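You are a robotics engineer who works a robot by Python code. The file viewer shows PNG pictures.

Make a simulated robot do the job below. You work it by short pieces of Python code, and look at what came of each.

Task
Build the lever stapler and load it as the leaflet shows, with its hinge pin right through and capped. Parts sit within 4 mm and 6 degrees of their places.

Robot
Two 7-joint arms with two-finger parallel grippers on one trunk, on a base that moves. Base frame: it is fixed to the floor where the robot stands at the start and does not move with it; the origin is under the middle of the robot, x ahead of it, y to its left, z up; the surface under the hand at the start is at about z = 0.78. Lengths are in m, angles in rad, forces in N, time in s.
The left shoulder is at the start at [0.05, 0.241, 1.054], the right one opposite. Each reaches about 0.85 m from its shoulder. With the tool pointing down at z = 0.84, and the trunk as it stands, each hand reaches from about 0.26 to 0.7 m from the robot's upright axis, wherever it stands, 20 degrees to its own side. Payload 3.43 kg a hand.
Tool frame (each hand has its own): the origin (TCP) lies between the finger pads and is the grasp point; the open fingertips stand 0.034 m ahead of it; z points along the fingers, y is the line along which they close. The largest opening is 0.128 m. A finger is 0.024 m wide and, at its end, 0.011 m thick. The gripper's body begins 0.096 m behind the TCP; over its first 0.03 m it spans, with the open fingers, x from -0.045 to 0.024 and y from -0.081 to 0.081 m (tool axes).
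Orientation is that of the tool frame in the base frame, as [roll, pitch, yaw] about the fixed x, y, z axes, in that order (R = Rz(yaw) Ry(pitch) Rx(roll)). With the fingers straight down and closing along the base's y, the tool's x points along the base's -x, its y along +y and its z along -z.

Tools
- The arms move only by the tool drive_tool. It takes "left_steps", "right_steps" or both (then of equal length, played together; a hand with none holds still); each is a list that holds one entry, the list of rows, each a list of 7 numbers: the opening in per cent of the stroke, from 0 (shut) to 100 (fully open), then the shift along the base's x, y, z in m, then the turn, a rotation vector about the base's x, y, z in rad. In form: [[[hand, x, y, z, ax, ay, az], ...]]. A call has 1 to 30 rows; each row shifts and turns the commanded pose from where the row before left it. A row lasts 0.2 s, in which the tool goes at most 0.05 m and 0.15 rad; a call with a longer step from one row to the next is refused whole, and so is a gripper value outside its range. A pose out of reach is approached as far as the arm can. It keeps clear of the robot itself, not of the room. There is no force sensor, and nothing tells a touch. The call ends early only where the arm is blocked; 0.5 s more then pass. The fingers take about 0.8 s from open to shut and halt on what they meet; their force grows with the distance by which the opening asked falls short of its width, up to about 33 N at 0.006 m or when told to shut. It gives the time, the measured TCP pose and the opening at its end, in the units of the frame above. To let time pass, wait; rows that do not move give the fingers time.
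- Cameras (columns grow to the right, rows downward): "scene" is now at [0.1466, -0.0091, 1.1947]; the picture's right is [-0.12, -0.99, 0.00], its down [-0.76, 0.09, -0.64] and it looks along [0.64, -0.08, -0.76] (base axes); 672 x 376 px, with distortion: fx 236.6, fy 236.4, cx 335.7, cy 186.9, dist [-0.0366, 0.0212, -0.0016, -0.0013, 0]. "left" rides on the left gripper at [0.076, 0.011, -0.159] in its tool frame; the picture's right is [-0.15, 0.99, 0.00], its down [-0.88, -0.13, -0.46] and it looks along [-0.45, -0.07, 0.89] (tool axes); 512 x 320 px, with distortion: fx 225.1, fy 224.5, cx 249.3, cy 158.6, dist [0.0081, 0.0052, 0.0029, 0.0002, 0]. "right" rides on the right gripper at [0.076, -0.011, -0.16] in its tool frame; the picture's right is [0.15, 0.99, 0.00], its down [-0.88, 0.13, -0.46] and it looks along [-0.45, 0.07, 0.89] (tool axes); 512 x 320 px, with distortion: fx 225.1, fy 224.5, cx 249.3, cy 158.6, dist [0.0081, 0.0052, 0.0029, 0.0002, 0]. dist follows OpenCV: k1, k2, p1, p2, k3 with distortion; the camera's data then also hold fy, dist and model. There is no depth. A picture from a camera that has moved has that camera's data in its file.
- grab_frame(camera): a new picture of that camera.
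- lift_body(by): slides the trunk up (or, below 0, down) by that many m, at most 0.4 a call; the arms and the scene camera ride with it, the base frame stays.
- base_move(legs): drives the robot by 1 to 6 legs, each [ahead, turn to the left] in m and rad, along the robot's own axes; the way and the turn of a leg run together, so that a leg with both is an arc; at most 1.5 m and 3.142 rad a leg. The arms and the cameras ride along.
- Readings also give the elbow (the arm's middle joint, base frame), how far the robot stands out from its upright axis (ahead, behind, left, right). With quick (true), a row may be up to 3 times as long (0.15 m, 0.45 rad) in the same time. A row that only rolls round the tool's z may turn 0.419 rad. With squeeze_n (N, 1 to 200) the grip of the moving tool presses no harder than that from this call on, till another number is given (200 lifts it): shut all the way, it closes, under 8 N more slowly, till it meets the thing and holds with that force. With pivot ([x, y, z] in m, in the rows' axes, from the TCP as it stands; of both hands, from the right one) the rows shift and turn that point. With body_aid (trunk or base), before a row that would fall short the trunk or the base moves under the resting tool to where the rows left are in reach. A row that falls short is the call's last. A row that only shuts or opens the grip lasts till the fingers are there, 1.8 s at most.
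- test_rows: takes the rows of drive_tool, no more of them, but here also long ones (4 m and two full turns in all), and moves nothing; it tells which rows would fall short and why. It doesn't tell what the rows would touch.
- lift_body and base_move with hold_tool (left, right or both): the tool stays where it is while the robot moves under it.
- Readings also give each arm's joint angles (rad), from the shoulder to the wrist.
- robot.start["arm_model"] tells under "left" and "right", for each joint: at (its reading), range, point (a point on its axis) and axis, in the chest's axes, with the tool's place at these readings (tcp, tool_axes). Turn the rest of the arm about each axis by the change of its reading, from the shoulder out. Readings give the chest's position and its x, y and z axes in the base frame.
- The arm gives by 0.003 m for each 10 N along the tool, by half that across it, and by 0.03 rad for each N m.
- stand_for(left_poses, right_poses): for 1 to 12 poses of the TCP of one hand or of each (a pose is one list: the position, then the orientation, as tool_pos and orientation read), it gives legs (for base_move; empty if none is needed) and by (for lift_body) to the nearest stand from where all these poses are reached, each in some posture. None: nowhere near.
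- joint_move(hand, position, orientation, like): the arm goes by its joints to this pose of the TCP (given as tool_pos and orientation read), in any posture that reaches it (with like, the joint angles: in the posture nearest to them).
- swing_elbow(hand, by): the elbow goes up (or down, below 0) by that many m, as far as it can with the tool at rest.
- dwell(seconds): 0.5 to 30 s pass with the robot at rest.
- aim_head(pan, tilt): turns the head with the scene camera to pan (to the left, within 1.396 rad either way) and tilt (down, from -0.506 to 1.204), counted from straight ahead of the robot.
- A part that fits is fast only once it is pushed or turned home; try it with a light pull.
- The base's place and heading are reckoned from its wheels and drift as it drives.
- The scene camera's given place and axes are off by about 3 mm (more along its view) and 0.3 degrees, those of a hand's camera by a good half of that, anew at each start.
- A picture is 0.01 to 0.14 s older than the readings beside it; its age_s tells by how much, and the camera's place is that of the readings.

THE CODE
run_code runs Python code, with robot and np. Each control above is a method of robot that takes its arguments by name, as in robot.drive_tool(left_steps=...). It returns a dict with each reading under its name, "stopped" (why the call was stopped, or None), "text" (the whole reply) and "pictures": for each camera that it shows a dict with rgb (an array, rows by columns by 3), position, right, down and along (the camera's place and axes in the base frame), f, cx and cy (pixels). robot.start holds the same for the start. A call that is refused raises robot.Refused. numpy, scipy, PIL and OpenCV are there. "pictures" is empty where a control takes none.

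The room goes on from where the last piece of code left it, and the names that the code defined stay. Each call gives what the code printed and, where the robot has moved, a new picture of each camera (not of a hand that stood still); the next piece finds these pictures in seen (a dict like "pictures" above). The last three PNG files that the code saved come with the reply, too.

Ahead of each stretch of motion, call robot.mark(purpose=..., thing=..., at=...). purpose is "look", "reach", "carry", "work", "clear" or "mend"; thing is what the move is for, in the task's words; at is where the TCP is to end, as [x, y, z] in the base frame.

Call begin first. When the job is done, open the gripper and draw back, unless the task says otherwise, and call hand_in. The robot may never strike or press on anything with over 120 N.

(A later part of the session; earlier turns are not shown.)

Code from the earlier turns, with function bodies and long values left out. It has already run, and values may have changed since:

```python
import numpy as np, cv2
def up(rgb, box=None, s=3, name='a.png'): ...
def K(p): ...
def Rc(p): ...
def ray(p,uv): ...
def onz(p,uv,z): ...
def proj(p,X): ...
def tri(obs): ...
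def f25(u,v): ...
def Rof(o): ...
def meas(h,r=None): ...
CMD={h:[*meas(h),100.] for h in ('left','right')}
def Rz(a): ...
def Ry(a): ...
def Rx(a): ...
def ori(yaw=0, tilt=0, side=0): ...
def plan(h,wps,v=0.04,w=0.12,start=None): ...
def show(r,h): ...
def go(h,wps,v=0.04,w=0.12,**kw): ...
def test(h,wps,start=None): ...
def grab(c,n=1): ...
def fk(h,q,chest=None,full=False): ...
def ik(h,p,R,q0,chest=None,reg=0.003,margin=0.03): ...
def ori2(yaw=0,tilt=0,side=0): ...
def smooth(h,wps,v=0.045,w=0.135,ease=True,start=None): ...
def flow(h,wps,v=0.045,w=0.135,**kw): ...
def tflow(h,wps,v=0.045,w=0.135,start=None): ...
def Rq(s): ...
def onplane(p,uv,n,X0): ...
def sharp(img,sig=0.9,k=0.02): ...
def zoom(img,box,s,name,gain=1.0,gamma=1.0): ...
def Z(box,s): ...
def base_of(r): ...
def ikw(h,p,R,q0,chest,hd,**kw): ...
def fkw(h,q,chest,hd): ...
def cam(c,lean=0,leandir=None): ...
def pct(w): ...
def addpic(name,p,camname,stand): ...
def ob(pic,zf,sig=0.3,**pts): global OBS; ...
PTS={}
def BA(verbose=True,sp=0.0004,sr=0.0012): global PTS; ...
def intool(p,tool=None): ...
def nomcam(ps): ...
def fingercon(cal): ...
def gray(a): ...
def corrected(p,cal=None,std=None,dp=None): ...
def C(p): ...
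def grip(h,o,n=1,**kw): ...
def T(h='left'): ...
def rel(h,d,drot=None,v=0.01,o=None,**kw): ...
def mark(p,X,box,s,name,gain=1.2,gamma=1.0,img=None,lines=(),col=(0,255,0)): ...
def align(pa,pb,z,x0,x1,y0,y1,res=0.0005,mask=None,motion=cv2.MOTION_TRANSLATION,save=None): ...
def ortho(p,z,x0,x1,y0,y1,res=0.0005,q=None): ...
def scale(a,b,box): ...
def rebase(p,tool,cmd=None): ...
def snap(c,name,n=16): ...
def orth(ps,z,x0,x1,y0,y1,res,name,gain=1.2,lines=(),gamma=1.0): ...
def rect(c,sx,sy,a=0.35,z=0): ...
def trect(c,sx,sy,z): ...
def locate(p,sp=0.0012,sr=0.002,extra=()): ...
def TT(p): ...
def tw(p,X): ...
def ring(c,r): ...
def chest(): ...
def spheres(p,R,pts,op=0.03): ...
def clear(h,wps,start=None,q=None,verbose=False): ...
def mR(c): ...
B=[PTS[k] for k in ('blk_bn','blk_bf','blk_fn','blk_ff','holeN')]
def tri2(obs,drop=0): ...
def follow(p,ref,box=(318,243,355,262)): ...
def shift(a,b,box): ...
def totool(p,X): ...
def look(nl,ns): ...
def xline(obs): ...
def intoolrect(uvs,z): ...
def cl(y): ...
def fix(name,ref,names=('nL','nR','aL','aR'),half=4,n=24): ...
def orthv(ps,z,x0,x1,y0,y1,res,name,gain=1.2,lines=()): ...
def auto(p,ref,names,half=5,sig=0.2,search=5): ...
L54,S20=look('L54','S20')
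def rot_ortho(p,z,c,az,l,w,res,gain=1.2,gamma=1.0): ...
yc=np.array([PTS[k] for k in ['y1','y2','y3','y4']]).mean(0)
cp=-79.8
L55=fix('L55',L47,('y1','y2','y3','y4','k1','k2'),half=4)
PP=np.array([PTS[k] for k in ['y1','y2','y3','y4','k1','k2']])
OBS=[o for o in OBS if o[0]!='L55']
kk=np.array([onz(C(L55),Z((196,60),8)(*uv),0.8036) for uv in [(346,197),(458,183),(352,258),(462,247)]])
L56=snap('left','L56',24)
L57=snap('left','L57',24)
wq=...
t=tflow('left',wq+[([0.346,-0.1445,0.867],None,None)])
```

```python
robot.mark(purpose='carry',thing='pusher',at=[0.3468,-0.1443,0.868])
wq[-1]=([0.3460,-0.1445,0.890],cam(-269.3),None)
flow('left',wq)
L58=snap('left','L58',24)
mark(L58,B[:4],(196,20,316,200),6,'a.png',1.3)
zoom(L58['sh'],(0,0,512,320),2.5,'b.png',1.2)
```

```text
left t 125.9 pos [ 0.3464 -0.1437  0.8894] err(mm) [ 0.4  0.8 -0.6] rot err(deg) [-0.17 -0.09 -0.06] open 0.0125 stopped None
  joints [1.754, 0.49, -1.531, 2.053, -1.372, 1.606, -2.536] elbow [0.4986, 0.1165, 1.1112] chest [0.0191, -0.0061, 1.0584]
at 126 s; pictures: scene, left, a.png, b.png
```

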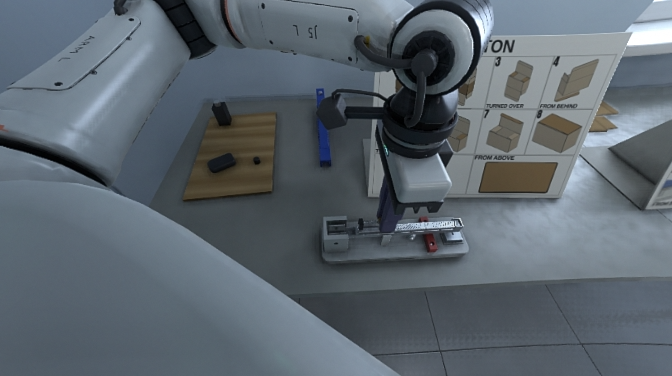

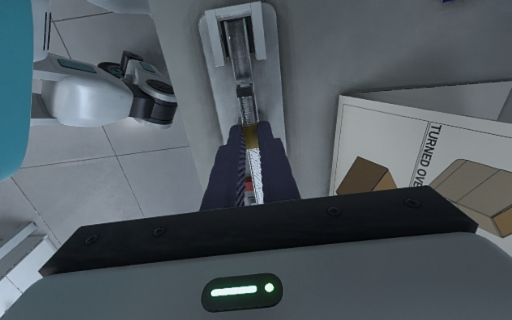

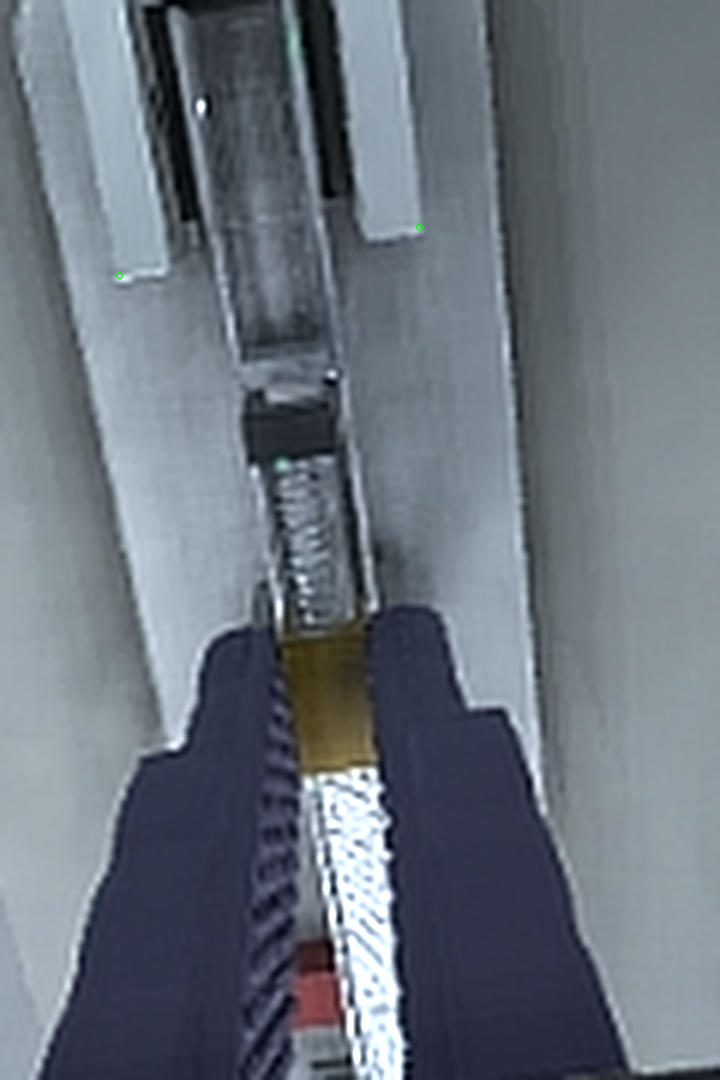

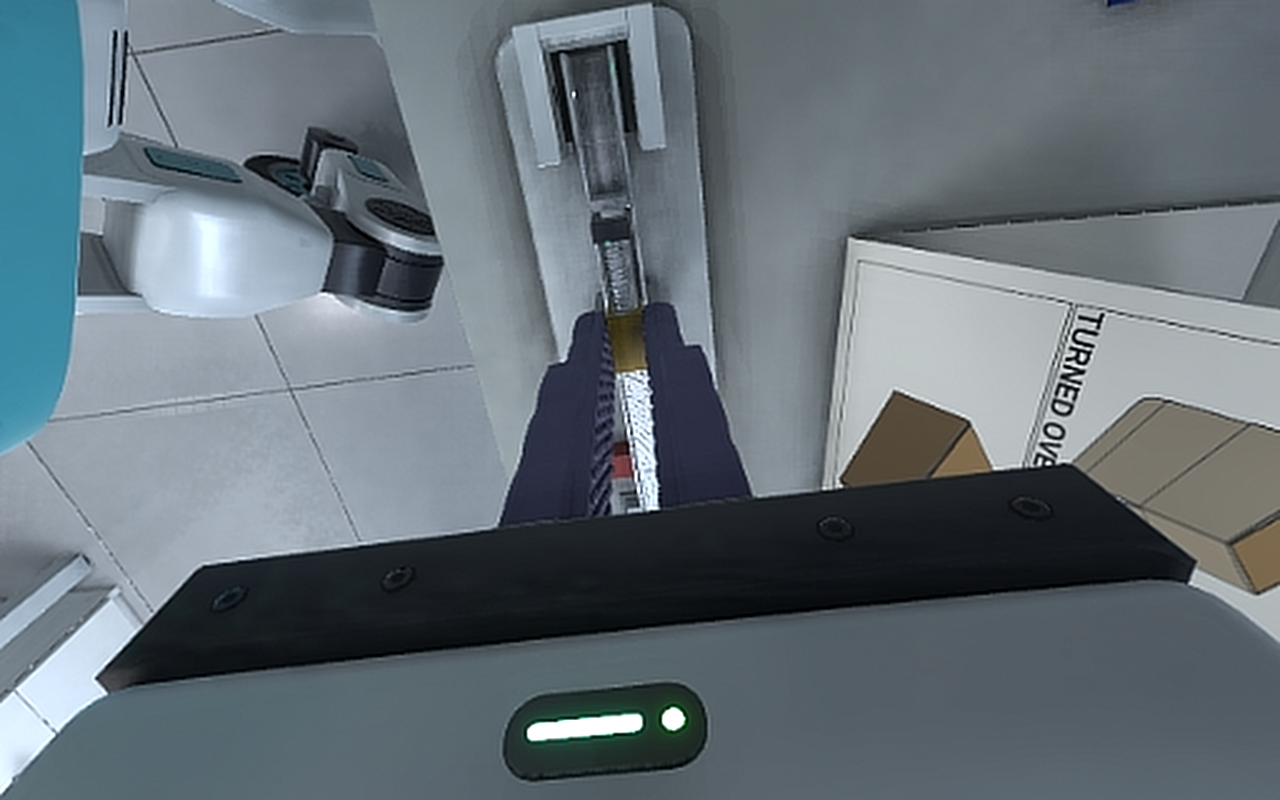

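```python
a=mark(L58,B[:4],(196,0,276,110),12,'a.png',1.3)
```

```text
at 126 s; pictures: a.png
```

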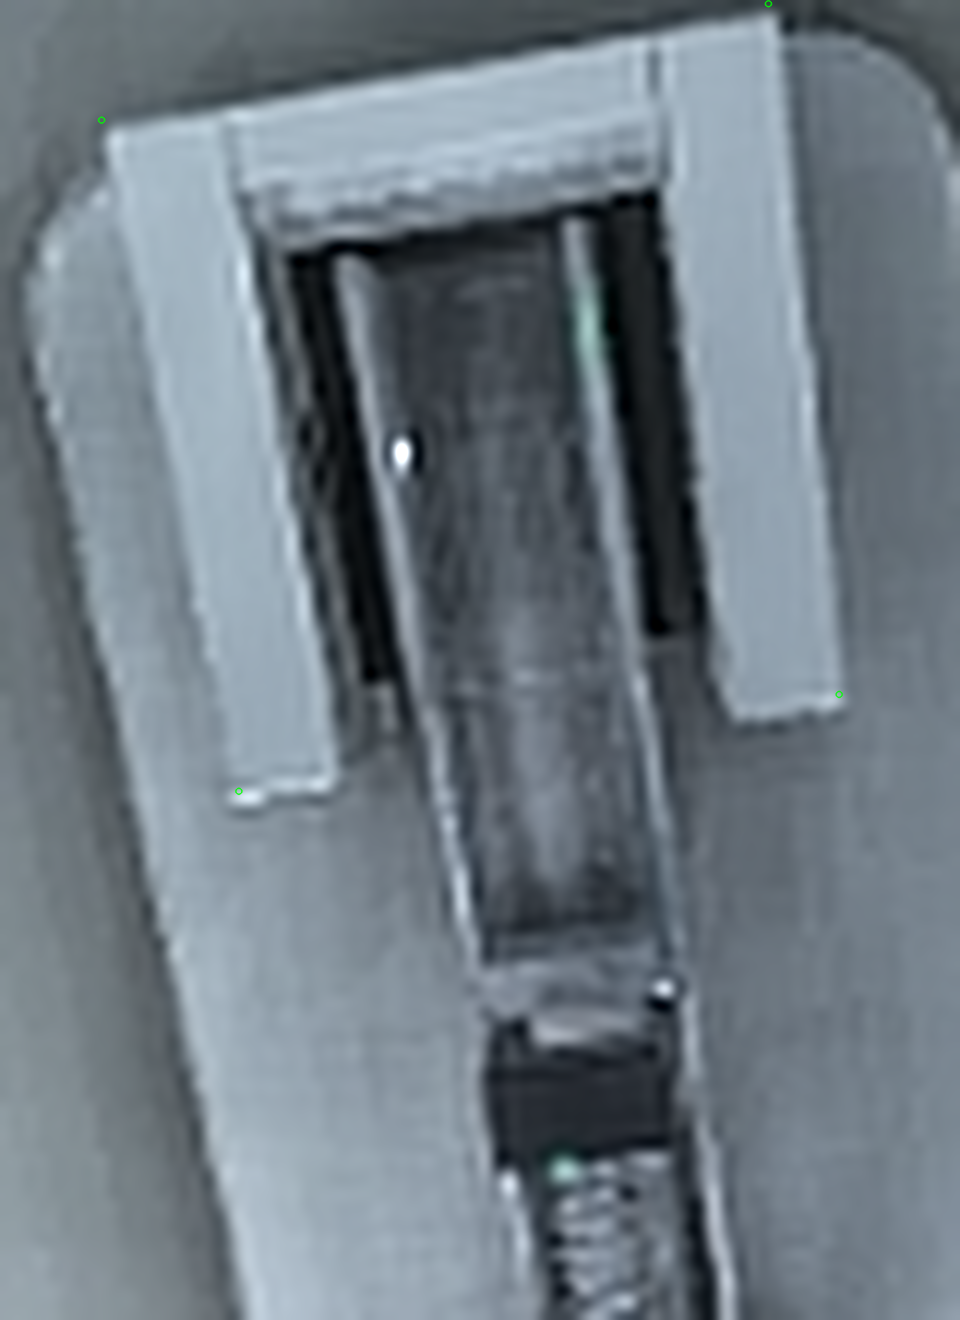

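```python
zf=Z((196,0),12)
ob('L58',zf,blk_bn=(104,131),blk_bf=(778,13),blk_fn=(233,805),blk_ff=(845,707)); locate(L58)
zp=Z((196,60),8)
put=np.array([onplane(T(),zp(*uv),[0,0,1],[0,0,0.0285]) for uv in [(323,236),(442,221),(330,298),(449,284),(374,536),(488,521),(402,715),(511,700)]]); print(put)
print(tw(L58,put))
cw=np.array([onz(C(L58),zf(*uv),0.835) for uv in [(484,968),(668,940),(490,1020),(672,995)]]); print('cross wall',cw)
foot=put[[0,1,7,6,0]]+[0,0,0.018]
orthv([L54,L58],0.831,0.322,0.372,-0.20,-0.04,0.00012,'b.png',1.3,[tw(L58,foot)[:,:2]])
```

```text
L58 dp [-0.3   0.74 -0.89] [0.   0.   0.05] res [[-0.14, -0.11], [-0.38, -0.03], [0.59, -0.07], [-0.04, 0.17]]
  true TCP [ 0.3461 -0.1434  0.8885] cmd [ 0.346  -0.1445  0.89  ] t2 [ 0.3462 -0.1441  0.8887]
[[ 0.0437 -0.006   0.0285]
 [ 0.0434  0.0063  0.0285]
 [ 0.0374 -0.0064  0.0285]
 [ 0.037   0.0061  0.0285]
 [ 0.011  -0.006   0.0285]
 [ 0.0108  0.0067  0.0285]
 [-0.0111 -0.0064  0.0285]
 [-0.0111  0.0064  0.0285]]
[[ 0.3395 -0.0998  0.8599]
 [ 0.3518 -0.1     0.8599]
 [ 0.3392 -0.1061  0.8599]
 [ 0.3517 -0.1064  0.8599]
 [ 0.3399 -0.1325  0.8599]
 [ 0.3526 -0.1325  0.8599]
 [ 0.3399 -0.1546  0.86  ]
 [ 0.3526 -0.1544  0.86  ]]
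cross wall [[ 0.3388 -0.0963  0.835 ]
 [ 0.3529 -0.0962  0.835 ]
 [ 0.3386 -0.1001  0.835 ]
 [ 0.3527 -0.1002  0.835 ]]
at 126 s; pictures: b.png
```

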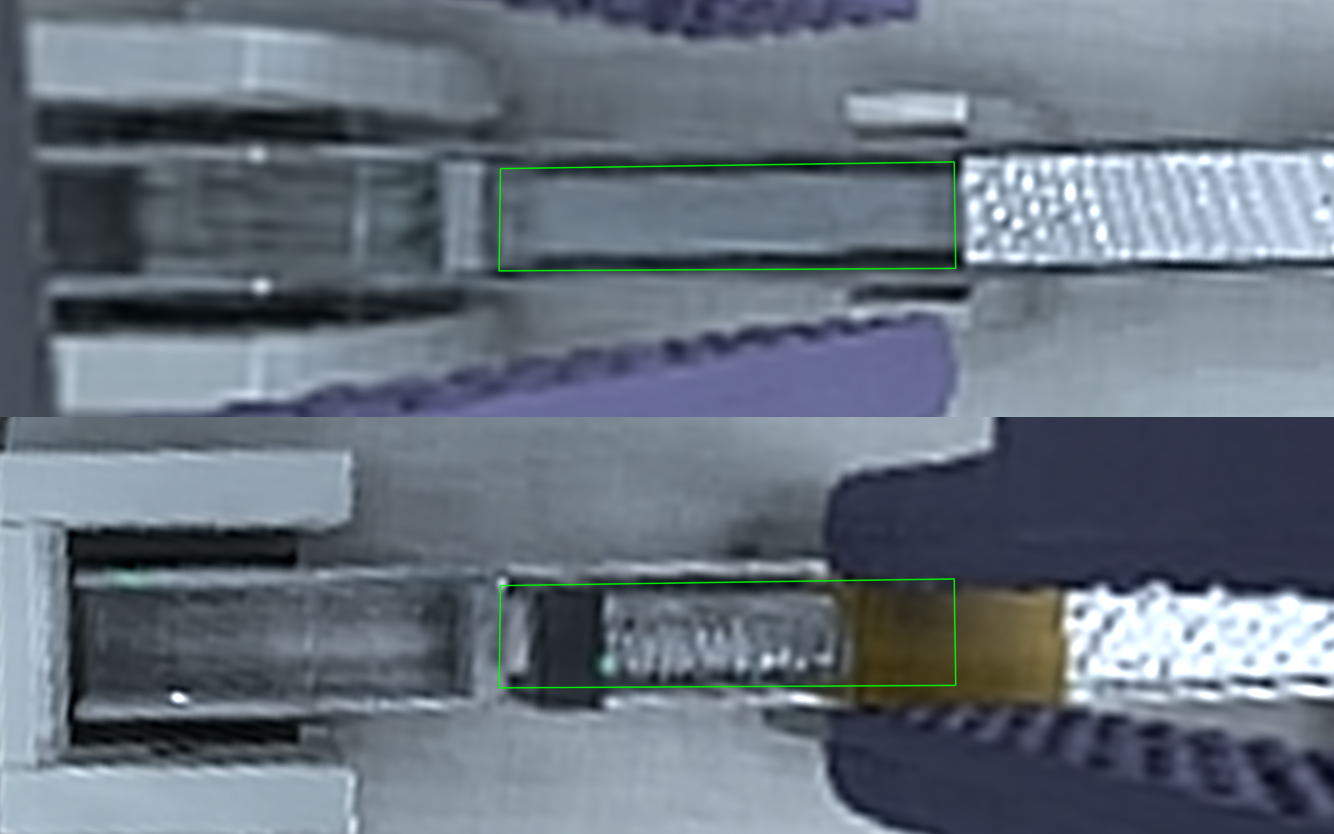

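```python
rel('left',[0.0003,-0.0011,-0.005],v=0.006)
BN=('blk_bn','blk_bf','blk_fn','blk_ff')
L59=fix('L59',L58,BN[2:]+BN[:1],half=5)
print(tw(L59,put))
zoom(L59['sh'],(216,60,276,120),16,'a.png',1.5)
orthv([L54,L59],0.835,0.322,0.372,-0.20,-0.04,0.00012,'b.png',1.3,[tw(L59,foot)[:,:2]])
```

```text
left t 126.4 pos [ 0.3472 -0.1443  0.8832] err(mm) [ 0.9  1.3 -1.8] rot err(deg) [-0.11 -0.02 -0.12] open 0.0125 stopped None
  joints [1.744, 0.487, -1.539, 2.049, -1.384, 1.599, -2.539] elbow [0.4993, 0.1158, 1.1078] chest [0.0192, -0.0062, 1.0584]
blk_fn cc 0.7803655
L59 dp [0.21 0.15 0.75] [ 0.02  0.01 -0.02] res [[0.31, 0.45], [-0.36, -0.03], [0.06, -0.37]]
  true TCP [ 0.3471 -0.1448  0.8845] cmd [ 0.3463 -0.1456  0.885 ] t2 [ 0.3474 -0.145   0.8834]
[[ 0.3406 -0.1012  0.856 ]
 [ 0.3529 -0.1014  0.856 ]
 [ 0.3403 -0.1075  0.856 ]
 [ 0.3528 -0.1078  0.856 ]
 [ 0.3409 -0.1339  0.856 ]
 [ 0.3536 -0.1339  0.856 ]
 [ 0.3409 -0.156   0.856 ]
 [ 0.3536 -0.1558  0.856 ]]
at 126 s; pictures: scene, left, a.png, b.png
```

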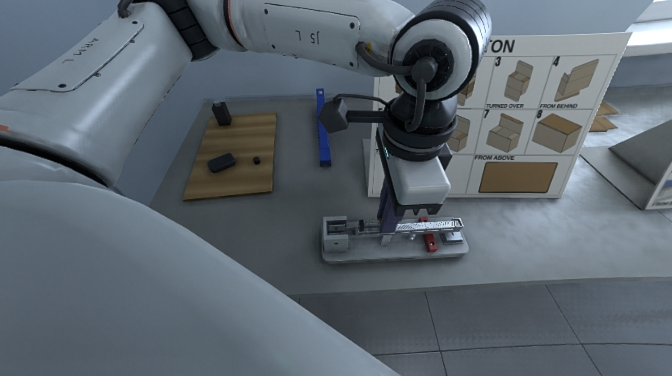

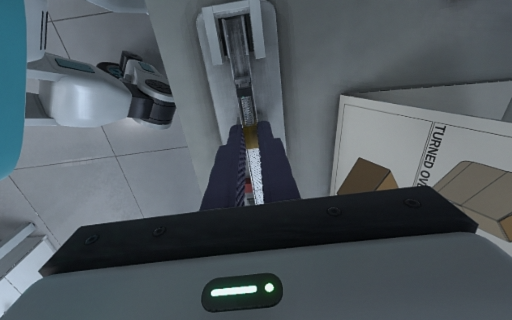

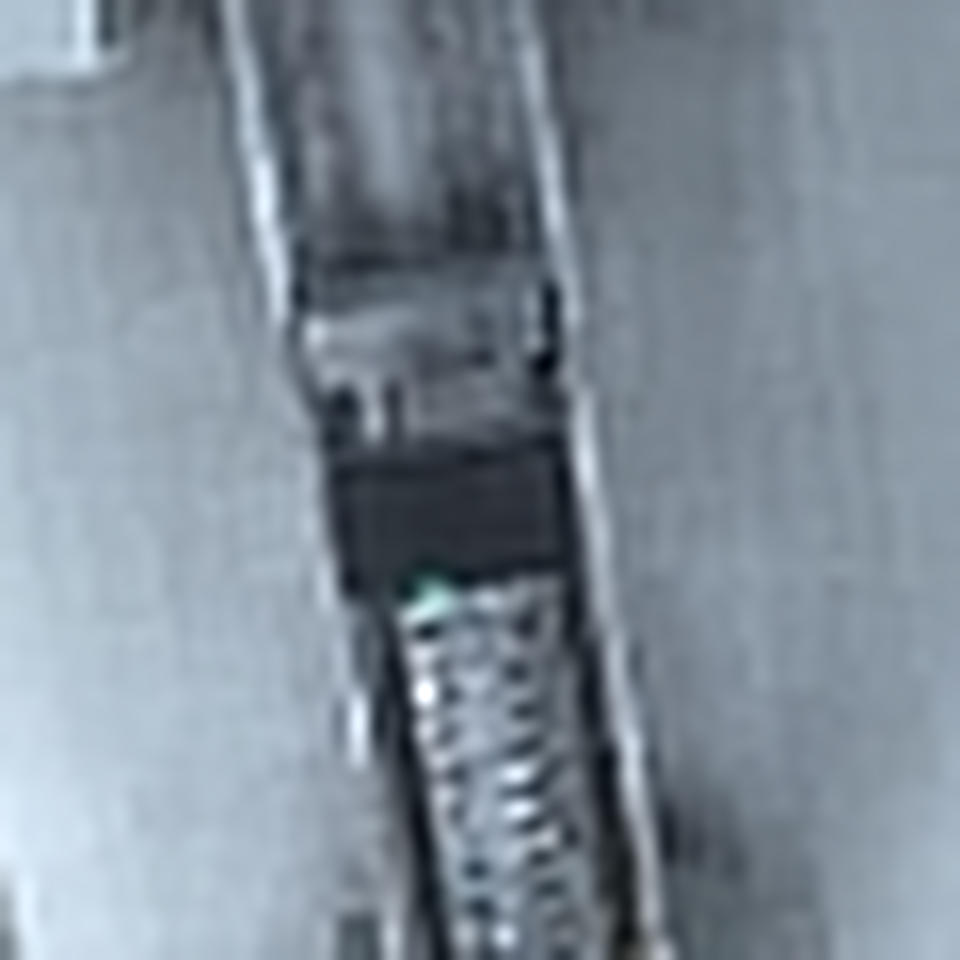

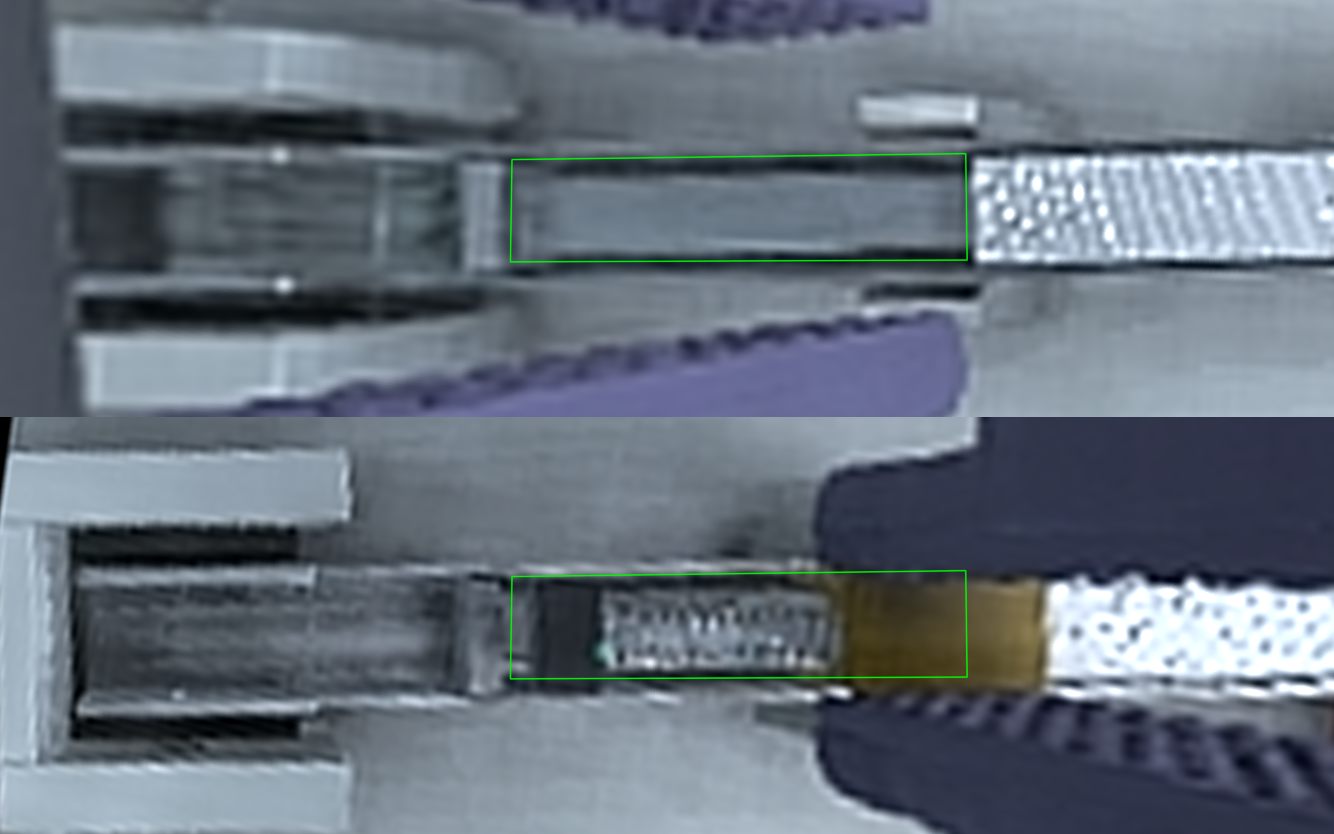

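```python
rel('left',[-0.00015,0,-0.0065],v=0.0045)
L60=fix('L60',L59,BN,half=5)
print(tw(L60,put))
zoom(L60['sh'],(216,60,276,160),10,'a.png',1.5)
orthv([L54,L60],0.833,0.322,0.372,-0.20,-0.04,0.00012,'b.png',1.3,[tw(L60,foot)[:,:2]])
```

```text
left t 127.1 pos [ 0.348  -0.146   0.8753] err(mm) [ 1.8 -0.4 -3.2] rot err(deg) [-0.11 -0.21  0.06] open 0.0125 stopped None
  joints [1.731, 0.487, -1.548, 2.053, -1.401, 1.59, -2.538] elbow [0.4983, 0.1136, 1.1038] chest [0.0191, -0.0062, 1.0584]
L60 dp [-0.82  1.7   3.65] [ 0.05 -0.02 -0.08] res [[0.51, -0.28], [-0.36, -0.46], [-0.11, 0.23], [-0.08, 0.6]]
  true TCP [ 0.3472 -0.1443  0.879 ] cmd [ 0.3462 -0.1456  0.8785] t2 [ 0.3487 -0.146   0.877 ]
[[ 0.3408 -0.1007  0.8504]
 [ 0.353  -0.1009  0.8504]
 [ 0.3405 -0.107   0.8504]
 [ 0.3529 -0.1073  0.8504]
 [ 0.3411 -0.1334  0.8504]
 [ 0.3538 -0.1334  0.8505]
 [ 0.341  -0.1555  0.8504]
 [ 0.3538 -0.1553  0.8505]]
at 127 s; pictures: scene, left, a.png, b.png
```

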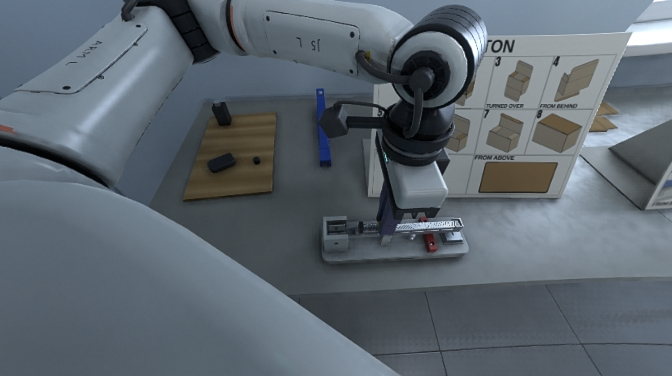

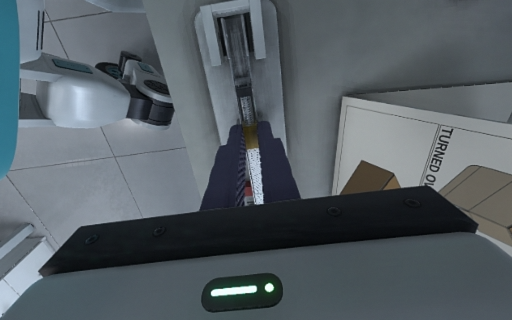

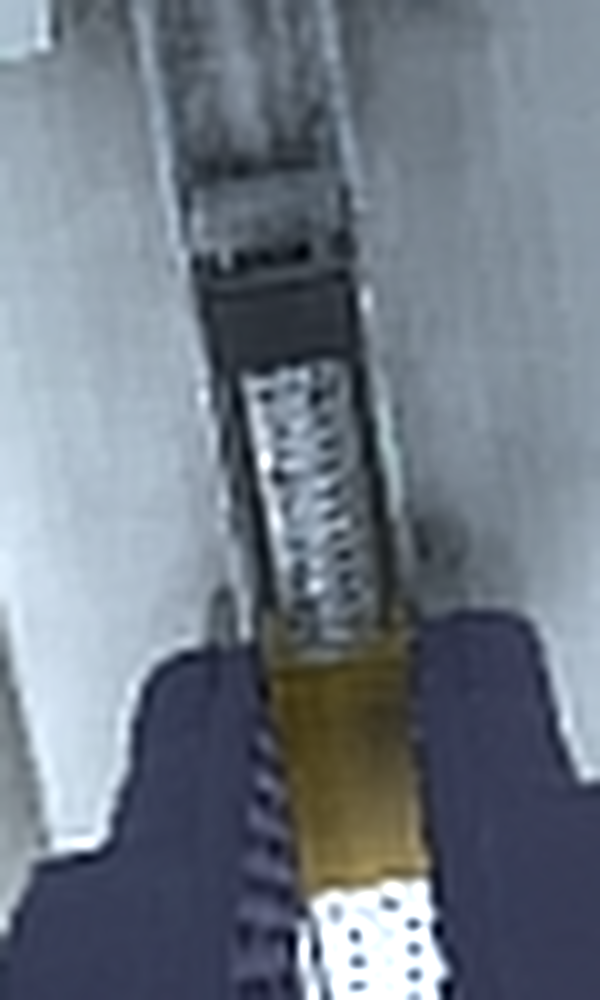

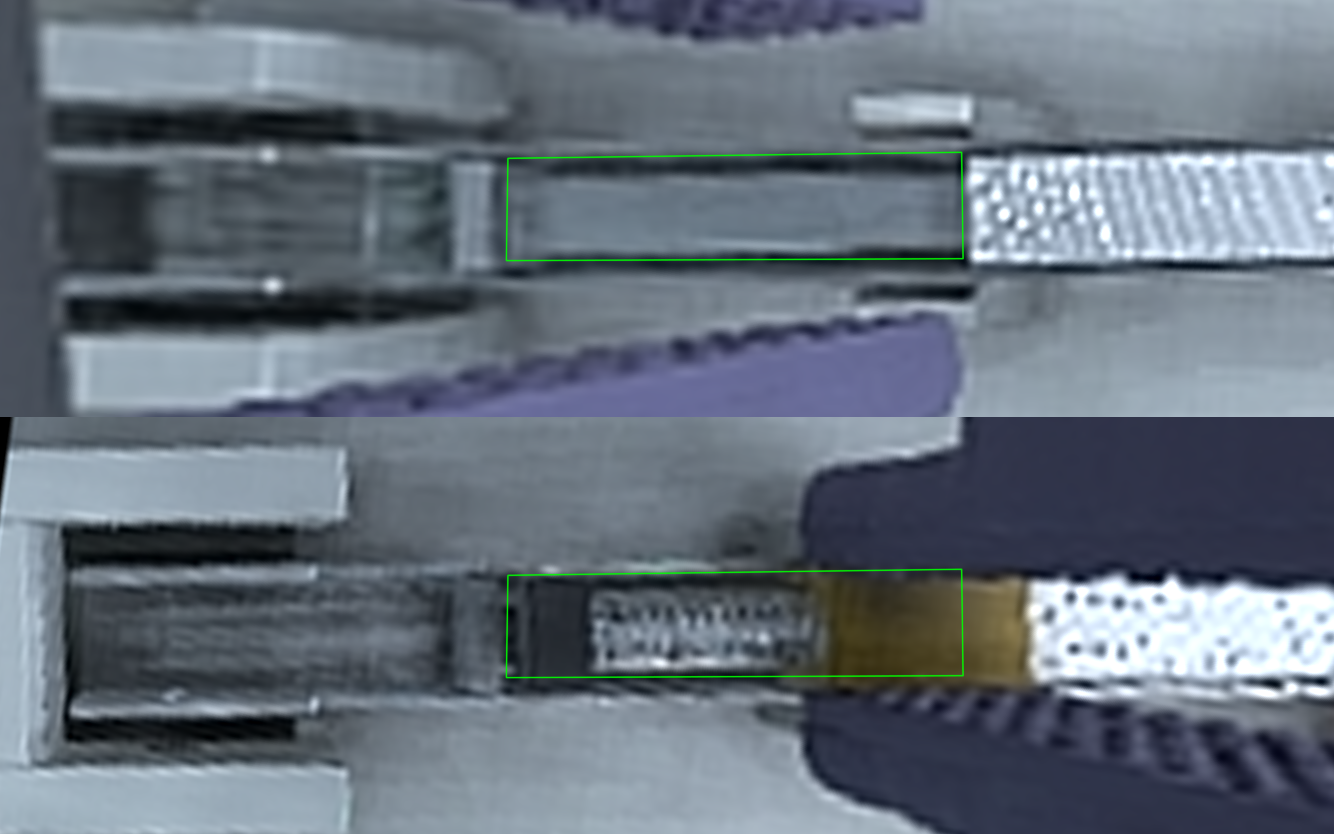

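```python
go('left',[(CMD['left'][0]+[-0.00045,0,0],None,None,0.003),(CMD['left'][0]+[-0.00045,0,-0.003],None,None,0.003)])
L61=snap('left','L61',24); auto(L61,L58,BN,half=6); locate(L61,sp=0.0007)
print(tw(L61,put))
zoom(L61['sh'],(216,60,276,160),10,'a.png',1.5)
orthv([L54,L61],0.831,0.322,0.372,-0.20,-0.04,0.00012,'b.png',1.3,[tw(L61,foot)[:,:2]])
```

```text
left t 127.8 pos [ 0.3478 -0.1457  0.8738] err(mm) [ 2.1 -0.1 -1.7] rot err(deg) [-0.11 -0.21  0.06] open 0.0125 stopped None
  joints [1.726, 0.483, -1.553, 2.054, -1.41, 1.585, -2.532] elbow [0.5008, 0.1129, 1.1017] chest [0.0191, -0.0062, 1.0584]
blk_bn cc 0.69078904
blk_fn cc 0.8186471
L61 dp [-0.17  0.39  3.46] [ 0.22 -0.25  1.42] res [[-0.18, 3.76], [0.27, -4.22], [0.47, -0.3], [-0.6, 0.94]]
  true TCP [ 0.3476 -0.1453  0.8773] cmd [ 0.3457 -0.1456  0.8755] t2 [ 0.3472 -0.1446  0.873 ]
[[ 0.3403 -0.1018  0.8488]
 [ 0.3526 -0.1017  0.8489]
 [ 0.3401 -0.1081  0.8488]
 [ 0.3526 -0.1081  0.8489]
 [ 0.3414 -0.1345  0.8487]
 [ 0.3541 -0.1342  0.8488]
 [ 0.3419 -0.1566  0.8487]
 [ 0.3546 -0.1561  0.8488]]
at 128 s; pictures: scene, left, a.png, b.png
```

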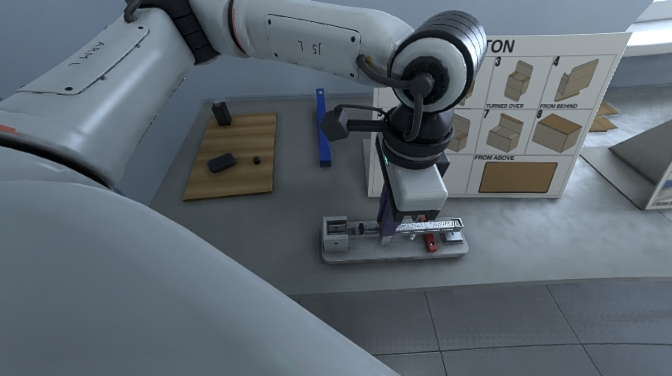

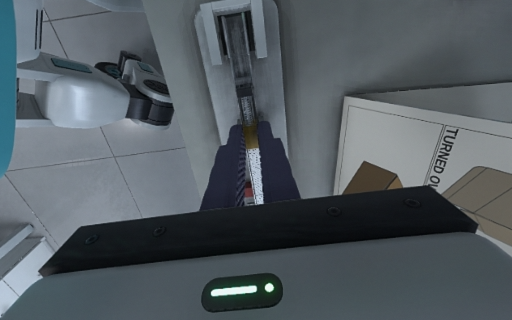

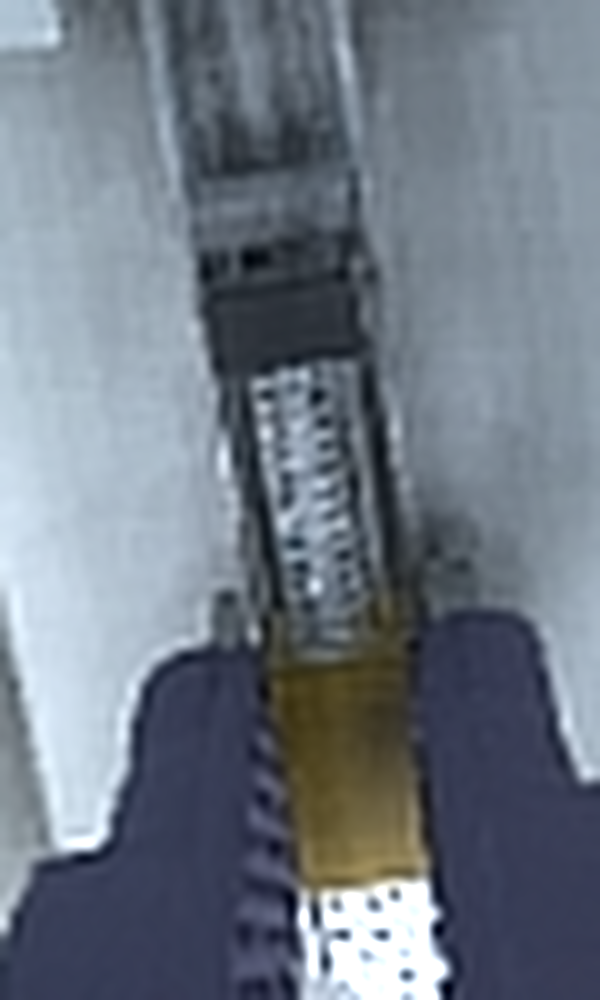

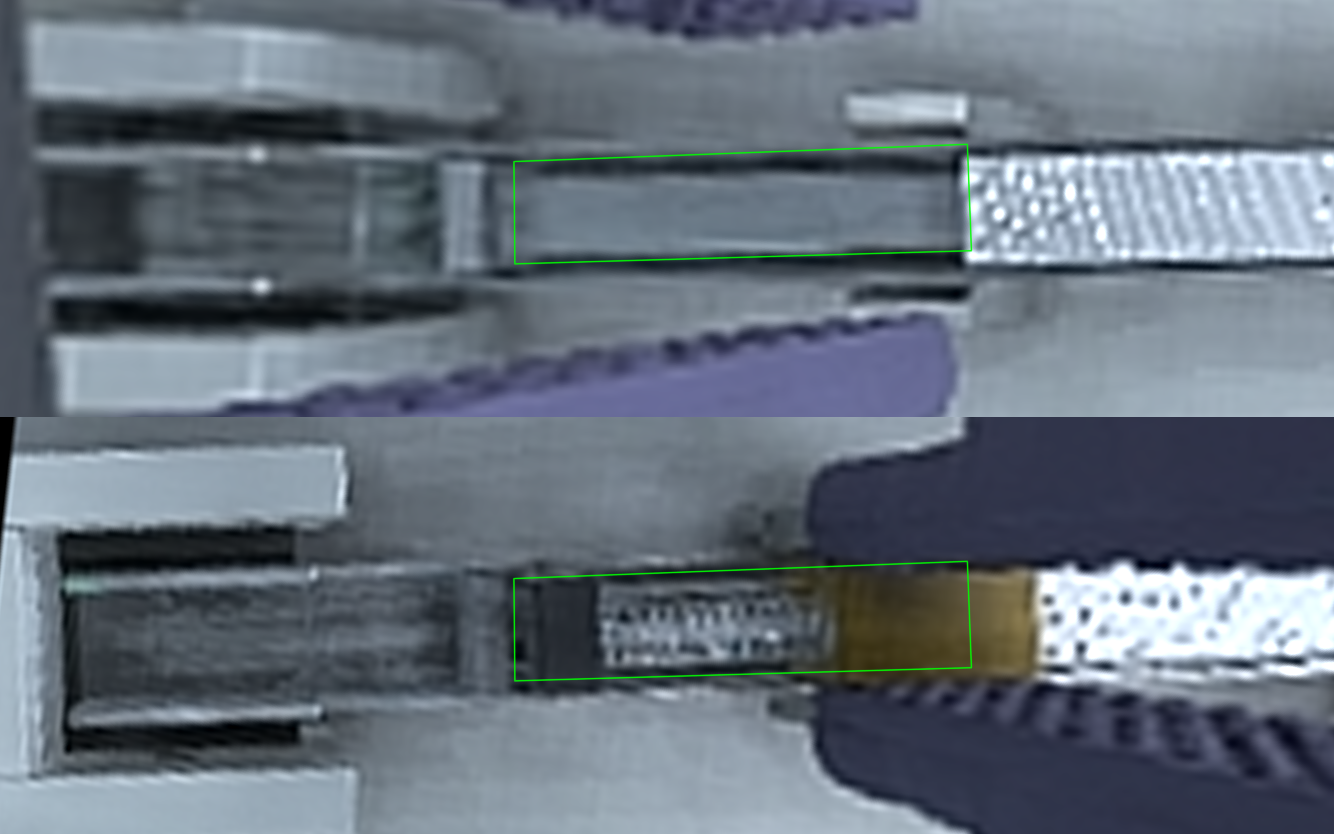

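```python
PTS['lfc']=onz(C(L58),(338.5,94.8),0.782); print(PTS['lfc'])
for L in (L59,L60,L61):
    OBS=[o for o in OBS if o[0]!=L['name']]; L['dp']=np.zeros(6)
    auto(L,L58,('blk_fn','blk_ff','lfc'),half=7); locate(L,sp=0.001)
print(tw(L61,put)[[0,1,6,7]])
orthv([L54,L61],0.831,0.322,0.372,-0.20,-0.04,0.00012,'b.png',1.3,[tw(L61,foot)[:,:2]])
```

```text
[ 0.451  -0.1358  0.782 ]
blk_fn cc 0.8012503
L59 dp [-0.01  0.05 -0.03] [0.01 0.02 0.08] res [[0.01, 0.23], [0.01, -0.22], [-0.02, -0.02]]
  true TCP [ 0.3469 -0.1449  0.8837] cmd [ 0.3463 -0.1456  0.885 ] t2 [ 0.3474 -0.145   0.8834]
blk_fn cc 0.7633262
L60 dp [-1.12  1.01  0.95] [0.03 0.04 0.06] res [[-0.19, 0.16], [0.18, -0.15], [-0.04, -0.03]]
  true TCP [ 0.3469 -0.145   0.8763] cmd [ 0.3462 -0.1456  0.8785] t2 [ 0.3487 -0.146   0.877 ]
blk_fn cc 0.8161534
L61 dp [-1.86  0.07 -0.29] [0.04 0.09 0.06] res [[-0.12, 0.15], [0.15, -0.1], [-0.13, -0.07]]
  true TCP [ 0.3459 -0.1456  0.8735] cmd [ 0.3457 -0.1456  0.8755] t2 [ 0.3472 -0.1446  0.873 ]
[[ 0.3394 -0.102   0.845 ]
 [ 0.3517 -0.1022  0.845 ]
 [ 0.3397 -0.1568  0.845 ]
 [ 0.3525 -0.1566  0.845 ]]
at 128 s; pictures: b.png
```

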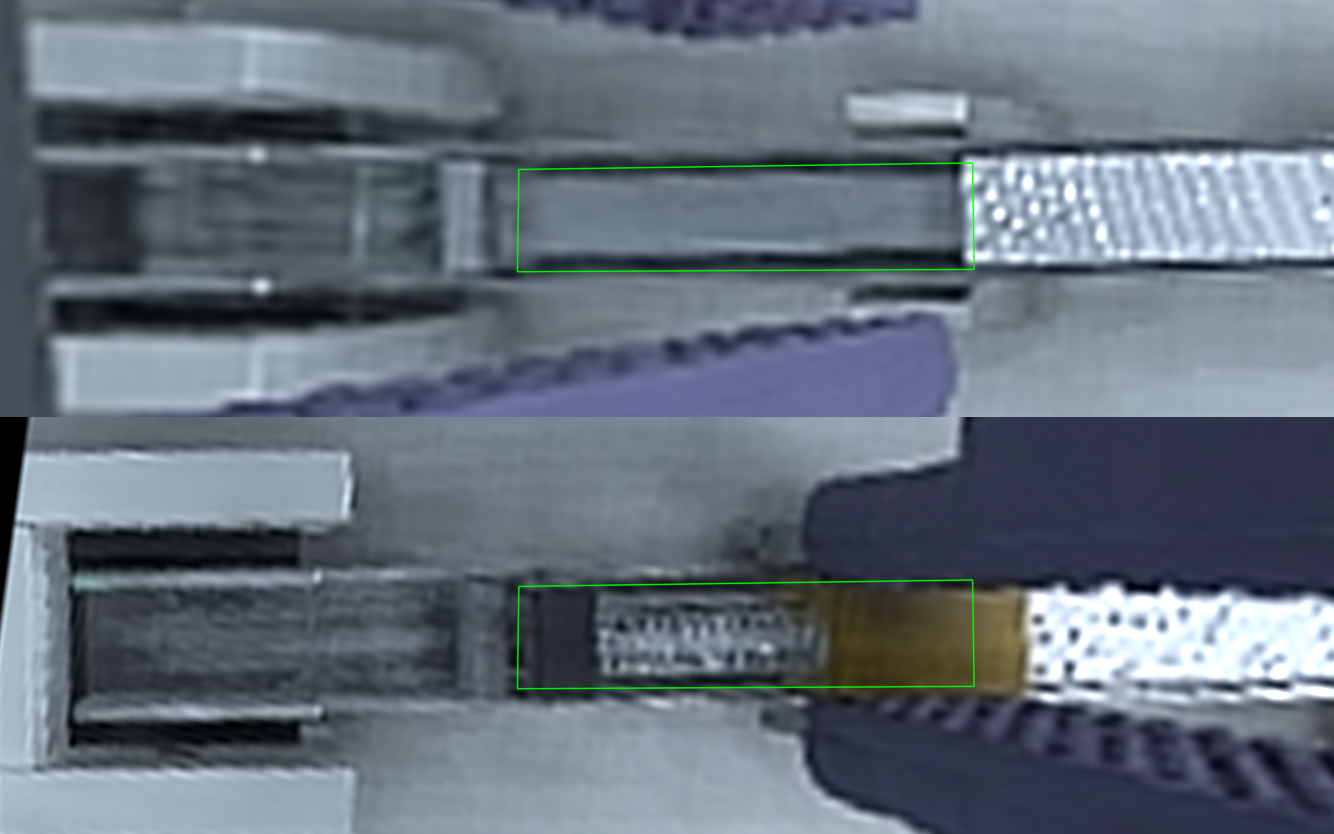

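```python
rel('left',[0,0.0003,-0.005],v=0.003)
L62=snap('left','L62',24); auto(L62,L58,('blk_fn','blk_ff','lfc'),half=7); locate(L62,sp=0.001)
print(tw(L62,put)[[0,1,6,7]])
zoom(L62['sh'],(216,60,276,160),10,'a.png',1.5)
orthv([L58,L62],0.835,0.322,0.372,-0.20,-0.04,0.00012,'b.png',1.3,[tw(L62,foot)[:,:2]])
```

```text
left t 128.5 pos [ 0.3464 -0.1454  0.8701] err(mm) [ 0.7 -0.1 -0.4] rot err(deg) [-0.23 -0.21  0.06] open 0.0125 stopped None
  joints [1.719, 0.485, -1.559, 2.058, -1.421, 1.58, -2.532] elbow [0.4969, 0.1165, 1.1001] chest [0.0189, -0.006, 1.0586]
blk_fn cc 0.71274817
L62 dp [-0.31 -0.31  0.48] [0.03 0.05 0.15] res [[-0.08, 0.43], [0.11, -0.36], [-0.05, -0.06]]
  true TCP [ 0.3459 -0.1457  0.8704] cmd [ 0.3457 -0.1453  0.8705] t2 [ 0.3459 -0.1451  0.8702]
[[ 0.3393 -0.1021  0.8419]
 [ 0.3516 -0.1023  0.8419]
 [ 0.3397 -0.1569  0.8419]
 [ 0.3525 -0.1567  0.842 ]]
at 129 s; pictures: scene, a.png, b.png
```

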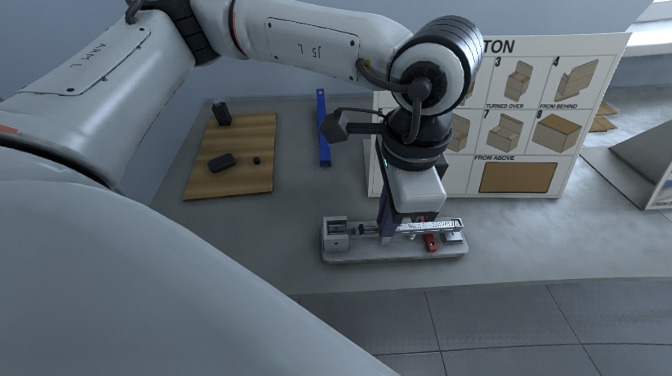

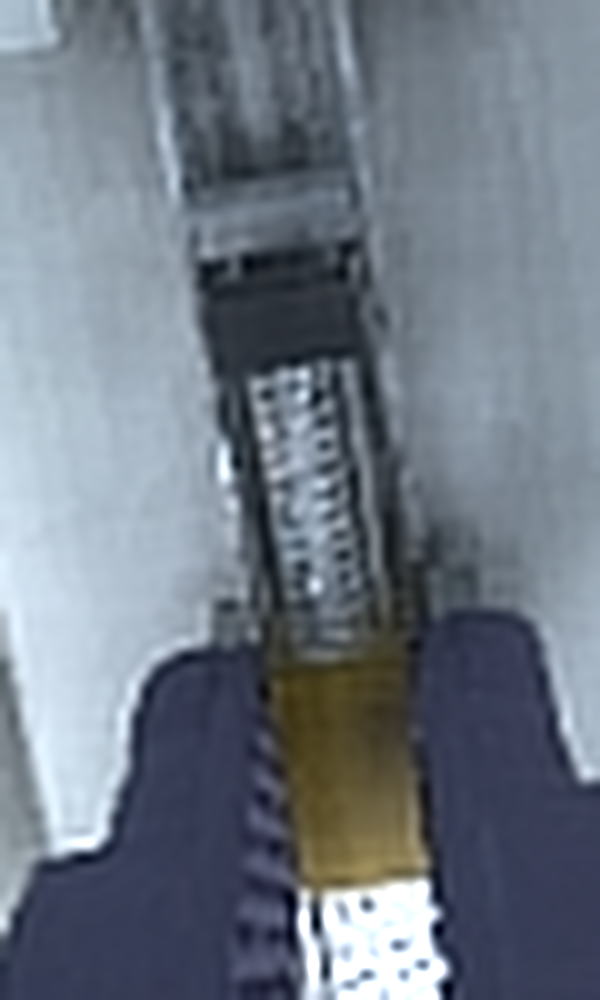

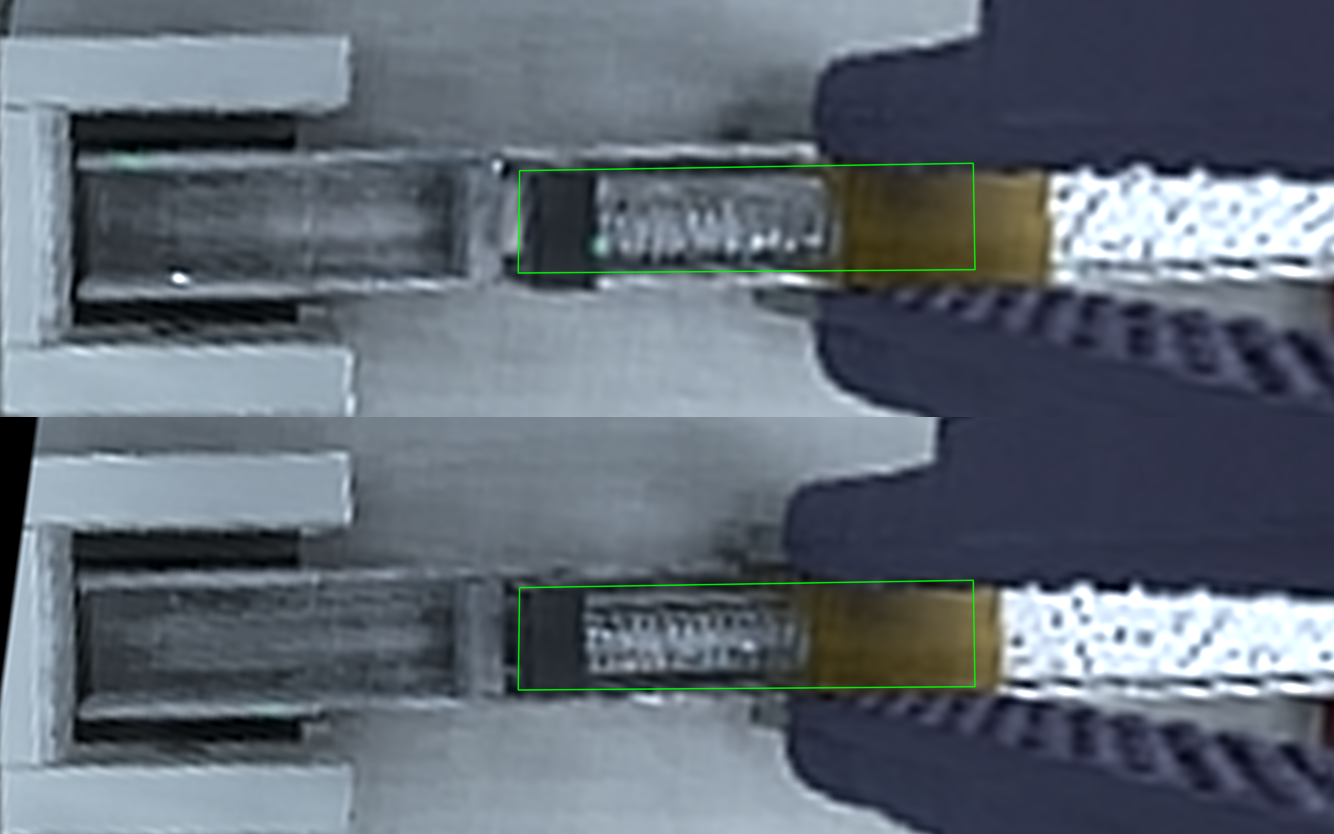

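```python
robot.mark(purpose='clear',thing='pusher',at=[0.35,-0.125,0.90])
grip('left',pct(0.026),n=3)
flow('left',[(CMD['left'][0]+[0,0.001,0.014],None,None),([0.352,-0.128,0.902],cam(-267),pct(0.045))],v=0.025)
L63,S21=look('L63','S21'); auto(L63,L58,BN+('lfc',),half=6); locate(L63,sp=0.001)
orthv([L58,L63],0.839,0.322,0.372,-0.20,-0.04,0.00012,'b.png',1.3)
zoom(S21['sh'],(310,195,480,275),7,'a.png',1.3)
```

```text
left t 129.7 pos [ 0.3457 -0.1442  0.8694] err(mm) [ 0.   1.1 -1.1] rot err(deg) [-0.23 -0.21  0.06] open 0.0265 stopped None
  joints [1.717, 0.485, -1.56, 2.061, -1.424, 1.578, -2.529] elbow [0.4981, 0.1135, 1.0979] chest [0.0191, -0.0062, 1.0584]
left t 130.9 pos [ 0.3516 -0.1272  0.9007] err(mm) [-0.4  0.8 -1.3] rot err(deg) [ 0.18 -0.25 -0.24] open 0.0455 stopped None
  joints [1.772, 0.539, -1.504, 2.086, -1.34, 1.637, -2.51] elbow [0.4989, 0.1325, 1.1134] chest [0.019, -0.0062, 1.0584]
blk_fn cc 0.8070678
blk_ff cc 0.756983
L63 dp [-0.39  0.17 -2.89] [-0.08 -0.09  0.07] res [[1.13, 0.82], [-0.36, -0.76], [-0.75, -0.25], [-0.2, 0.15], [0.13, -0.01]]
  true TCP [ 0.3516 -0.1274  0.8981] cmd [ 0.352 -0.128  0.902] t2 [ 0.3518 -0.1268  0.9014]
at 131 s; pictures: scene, left, b.png, a.png
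```

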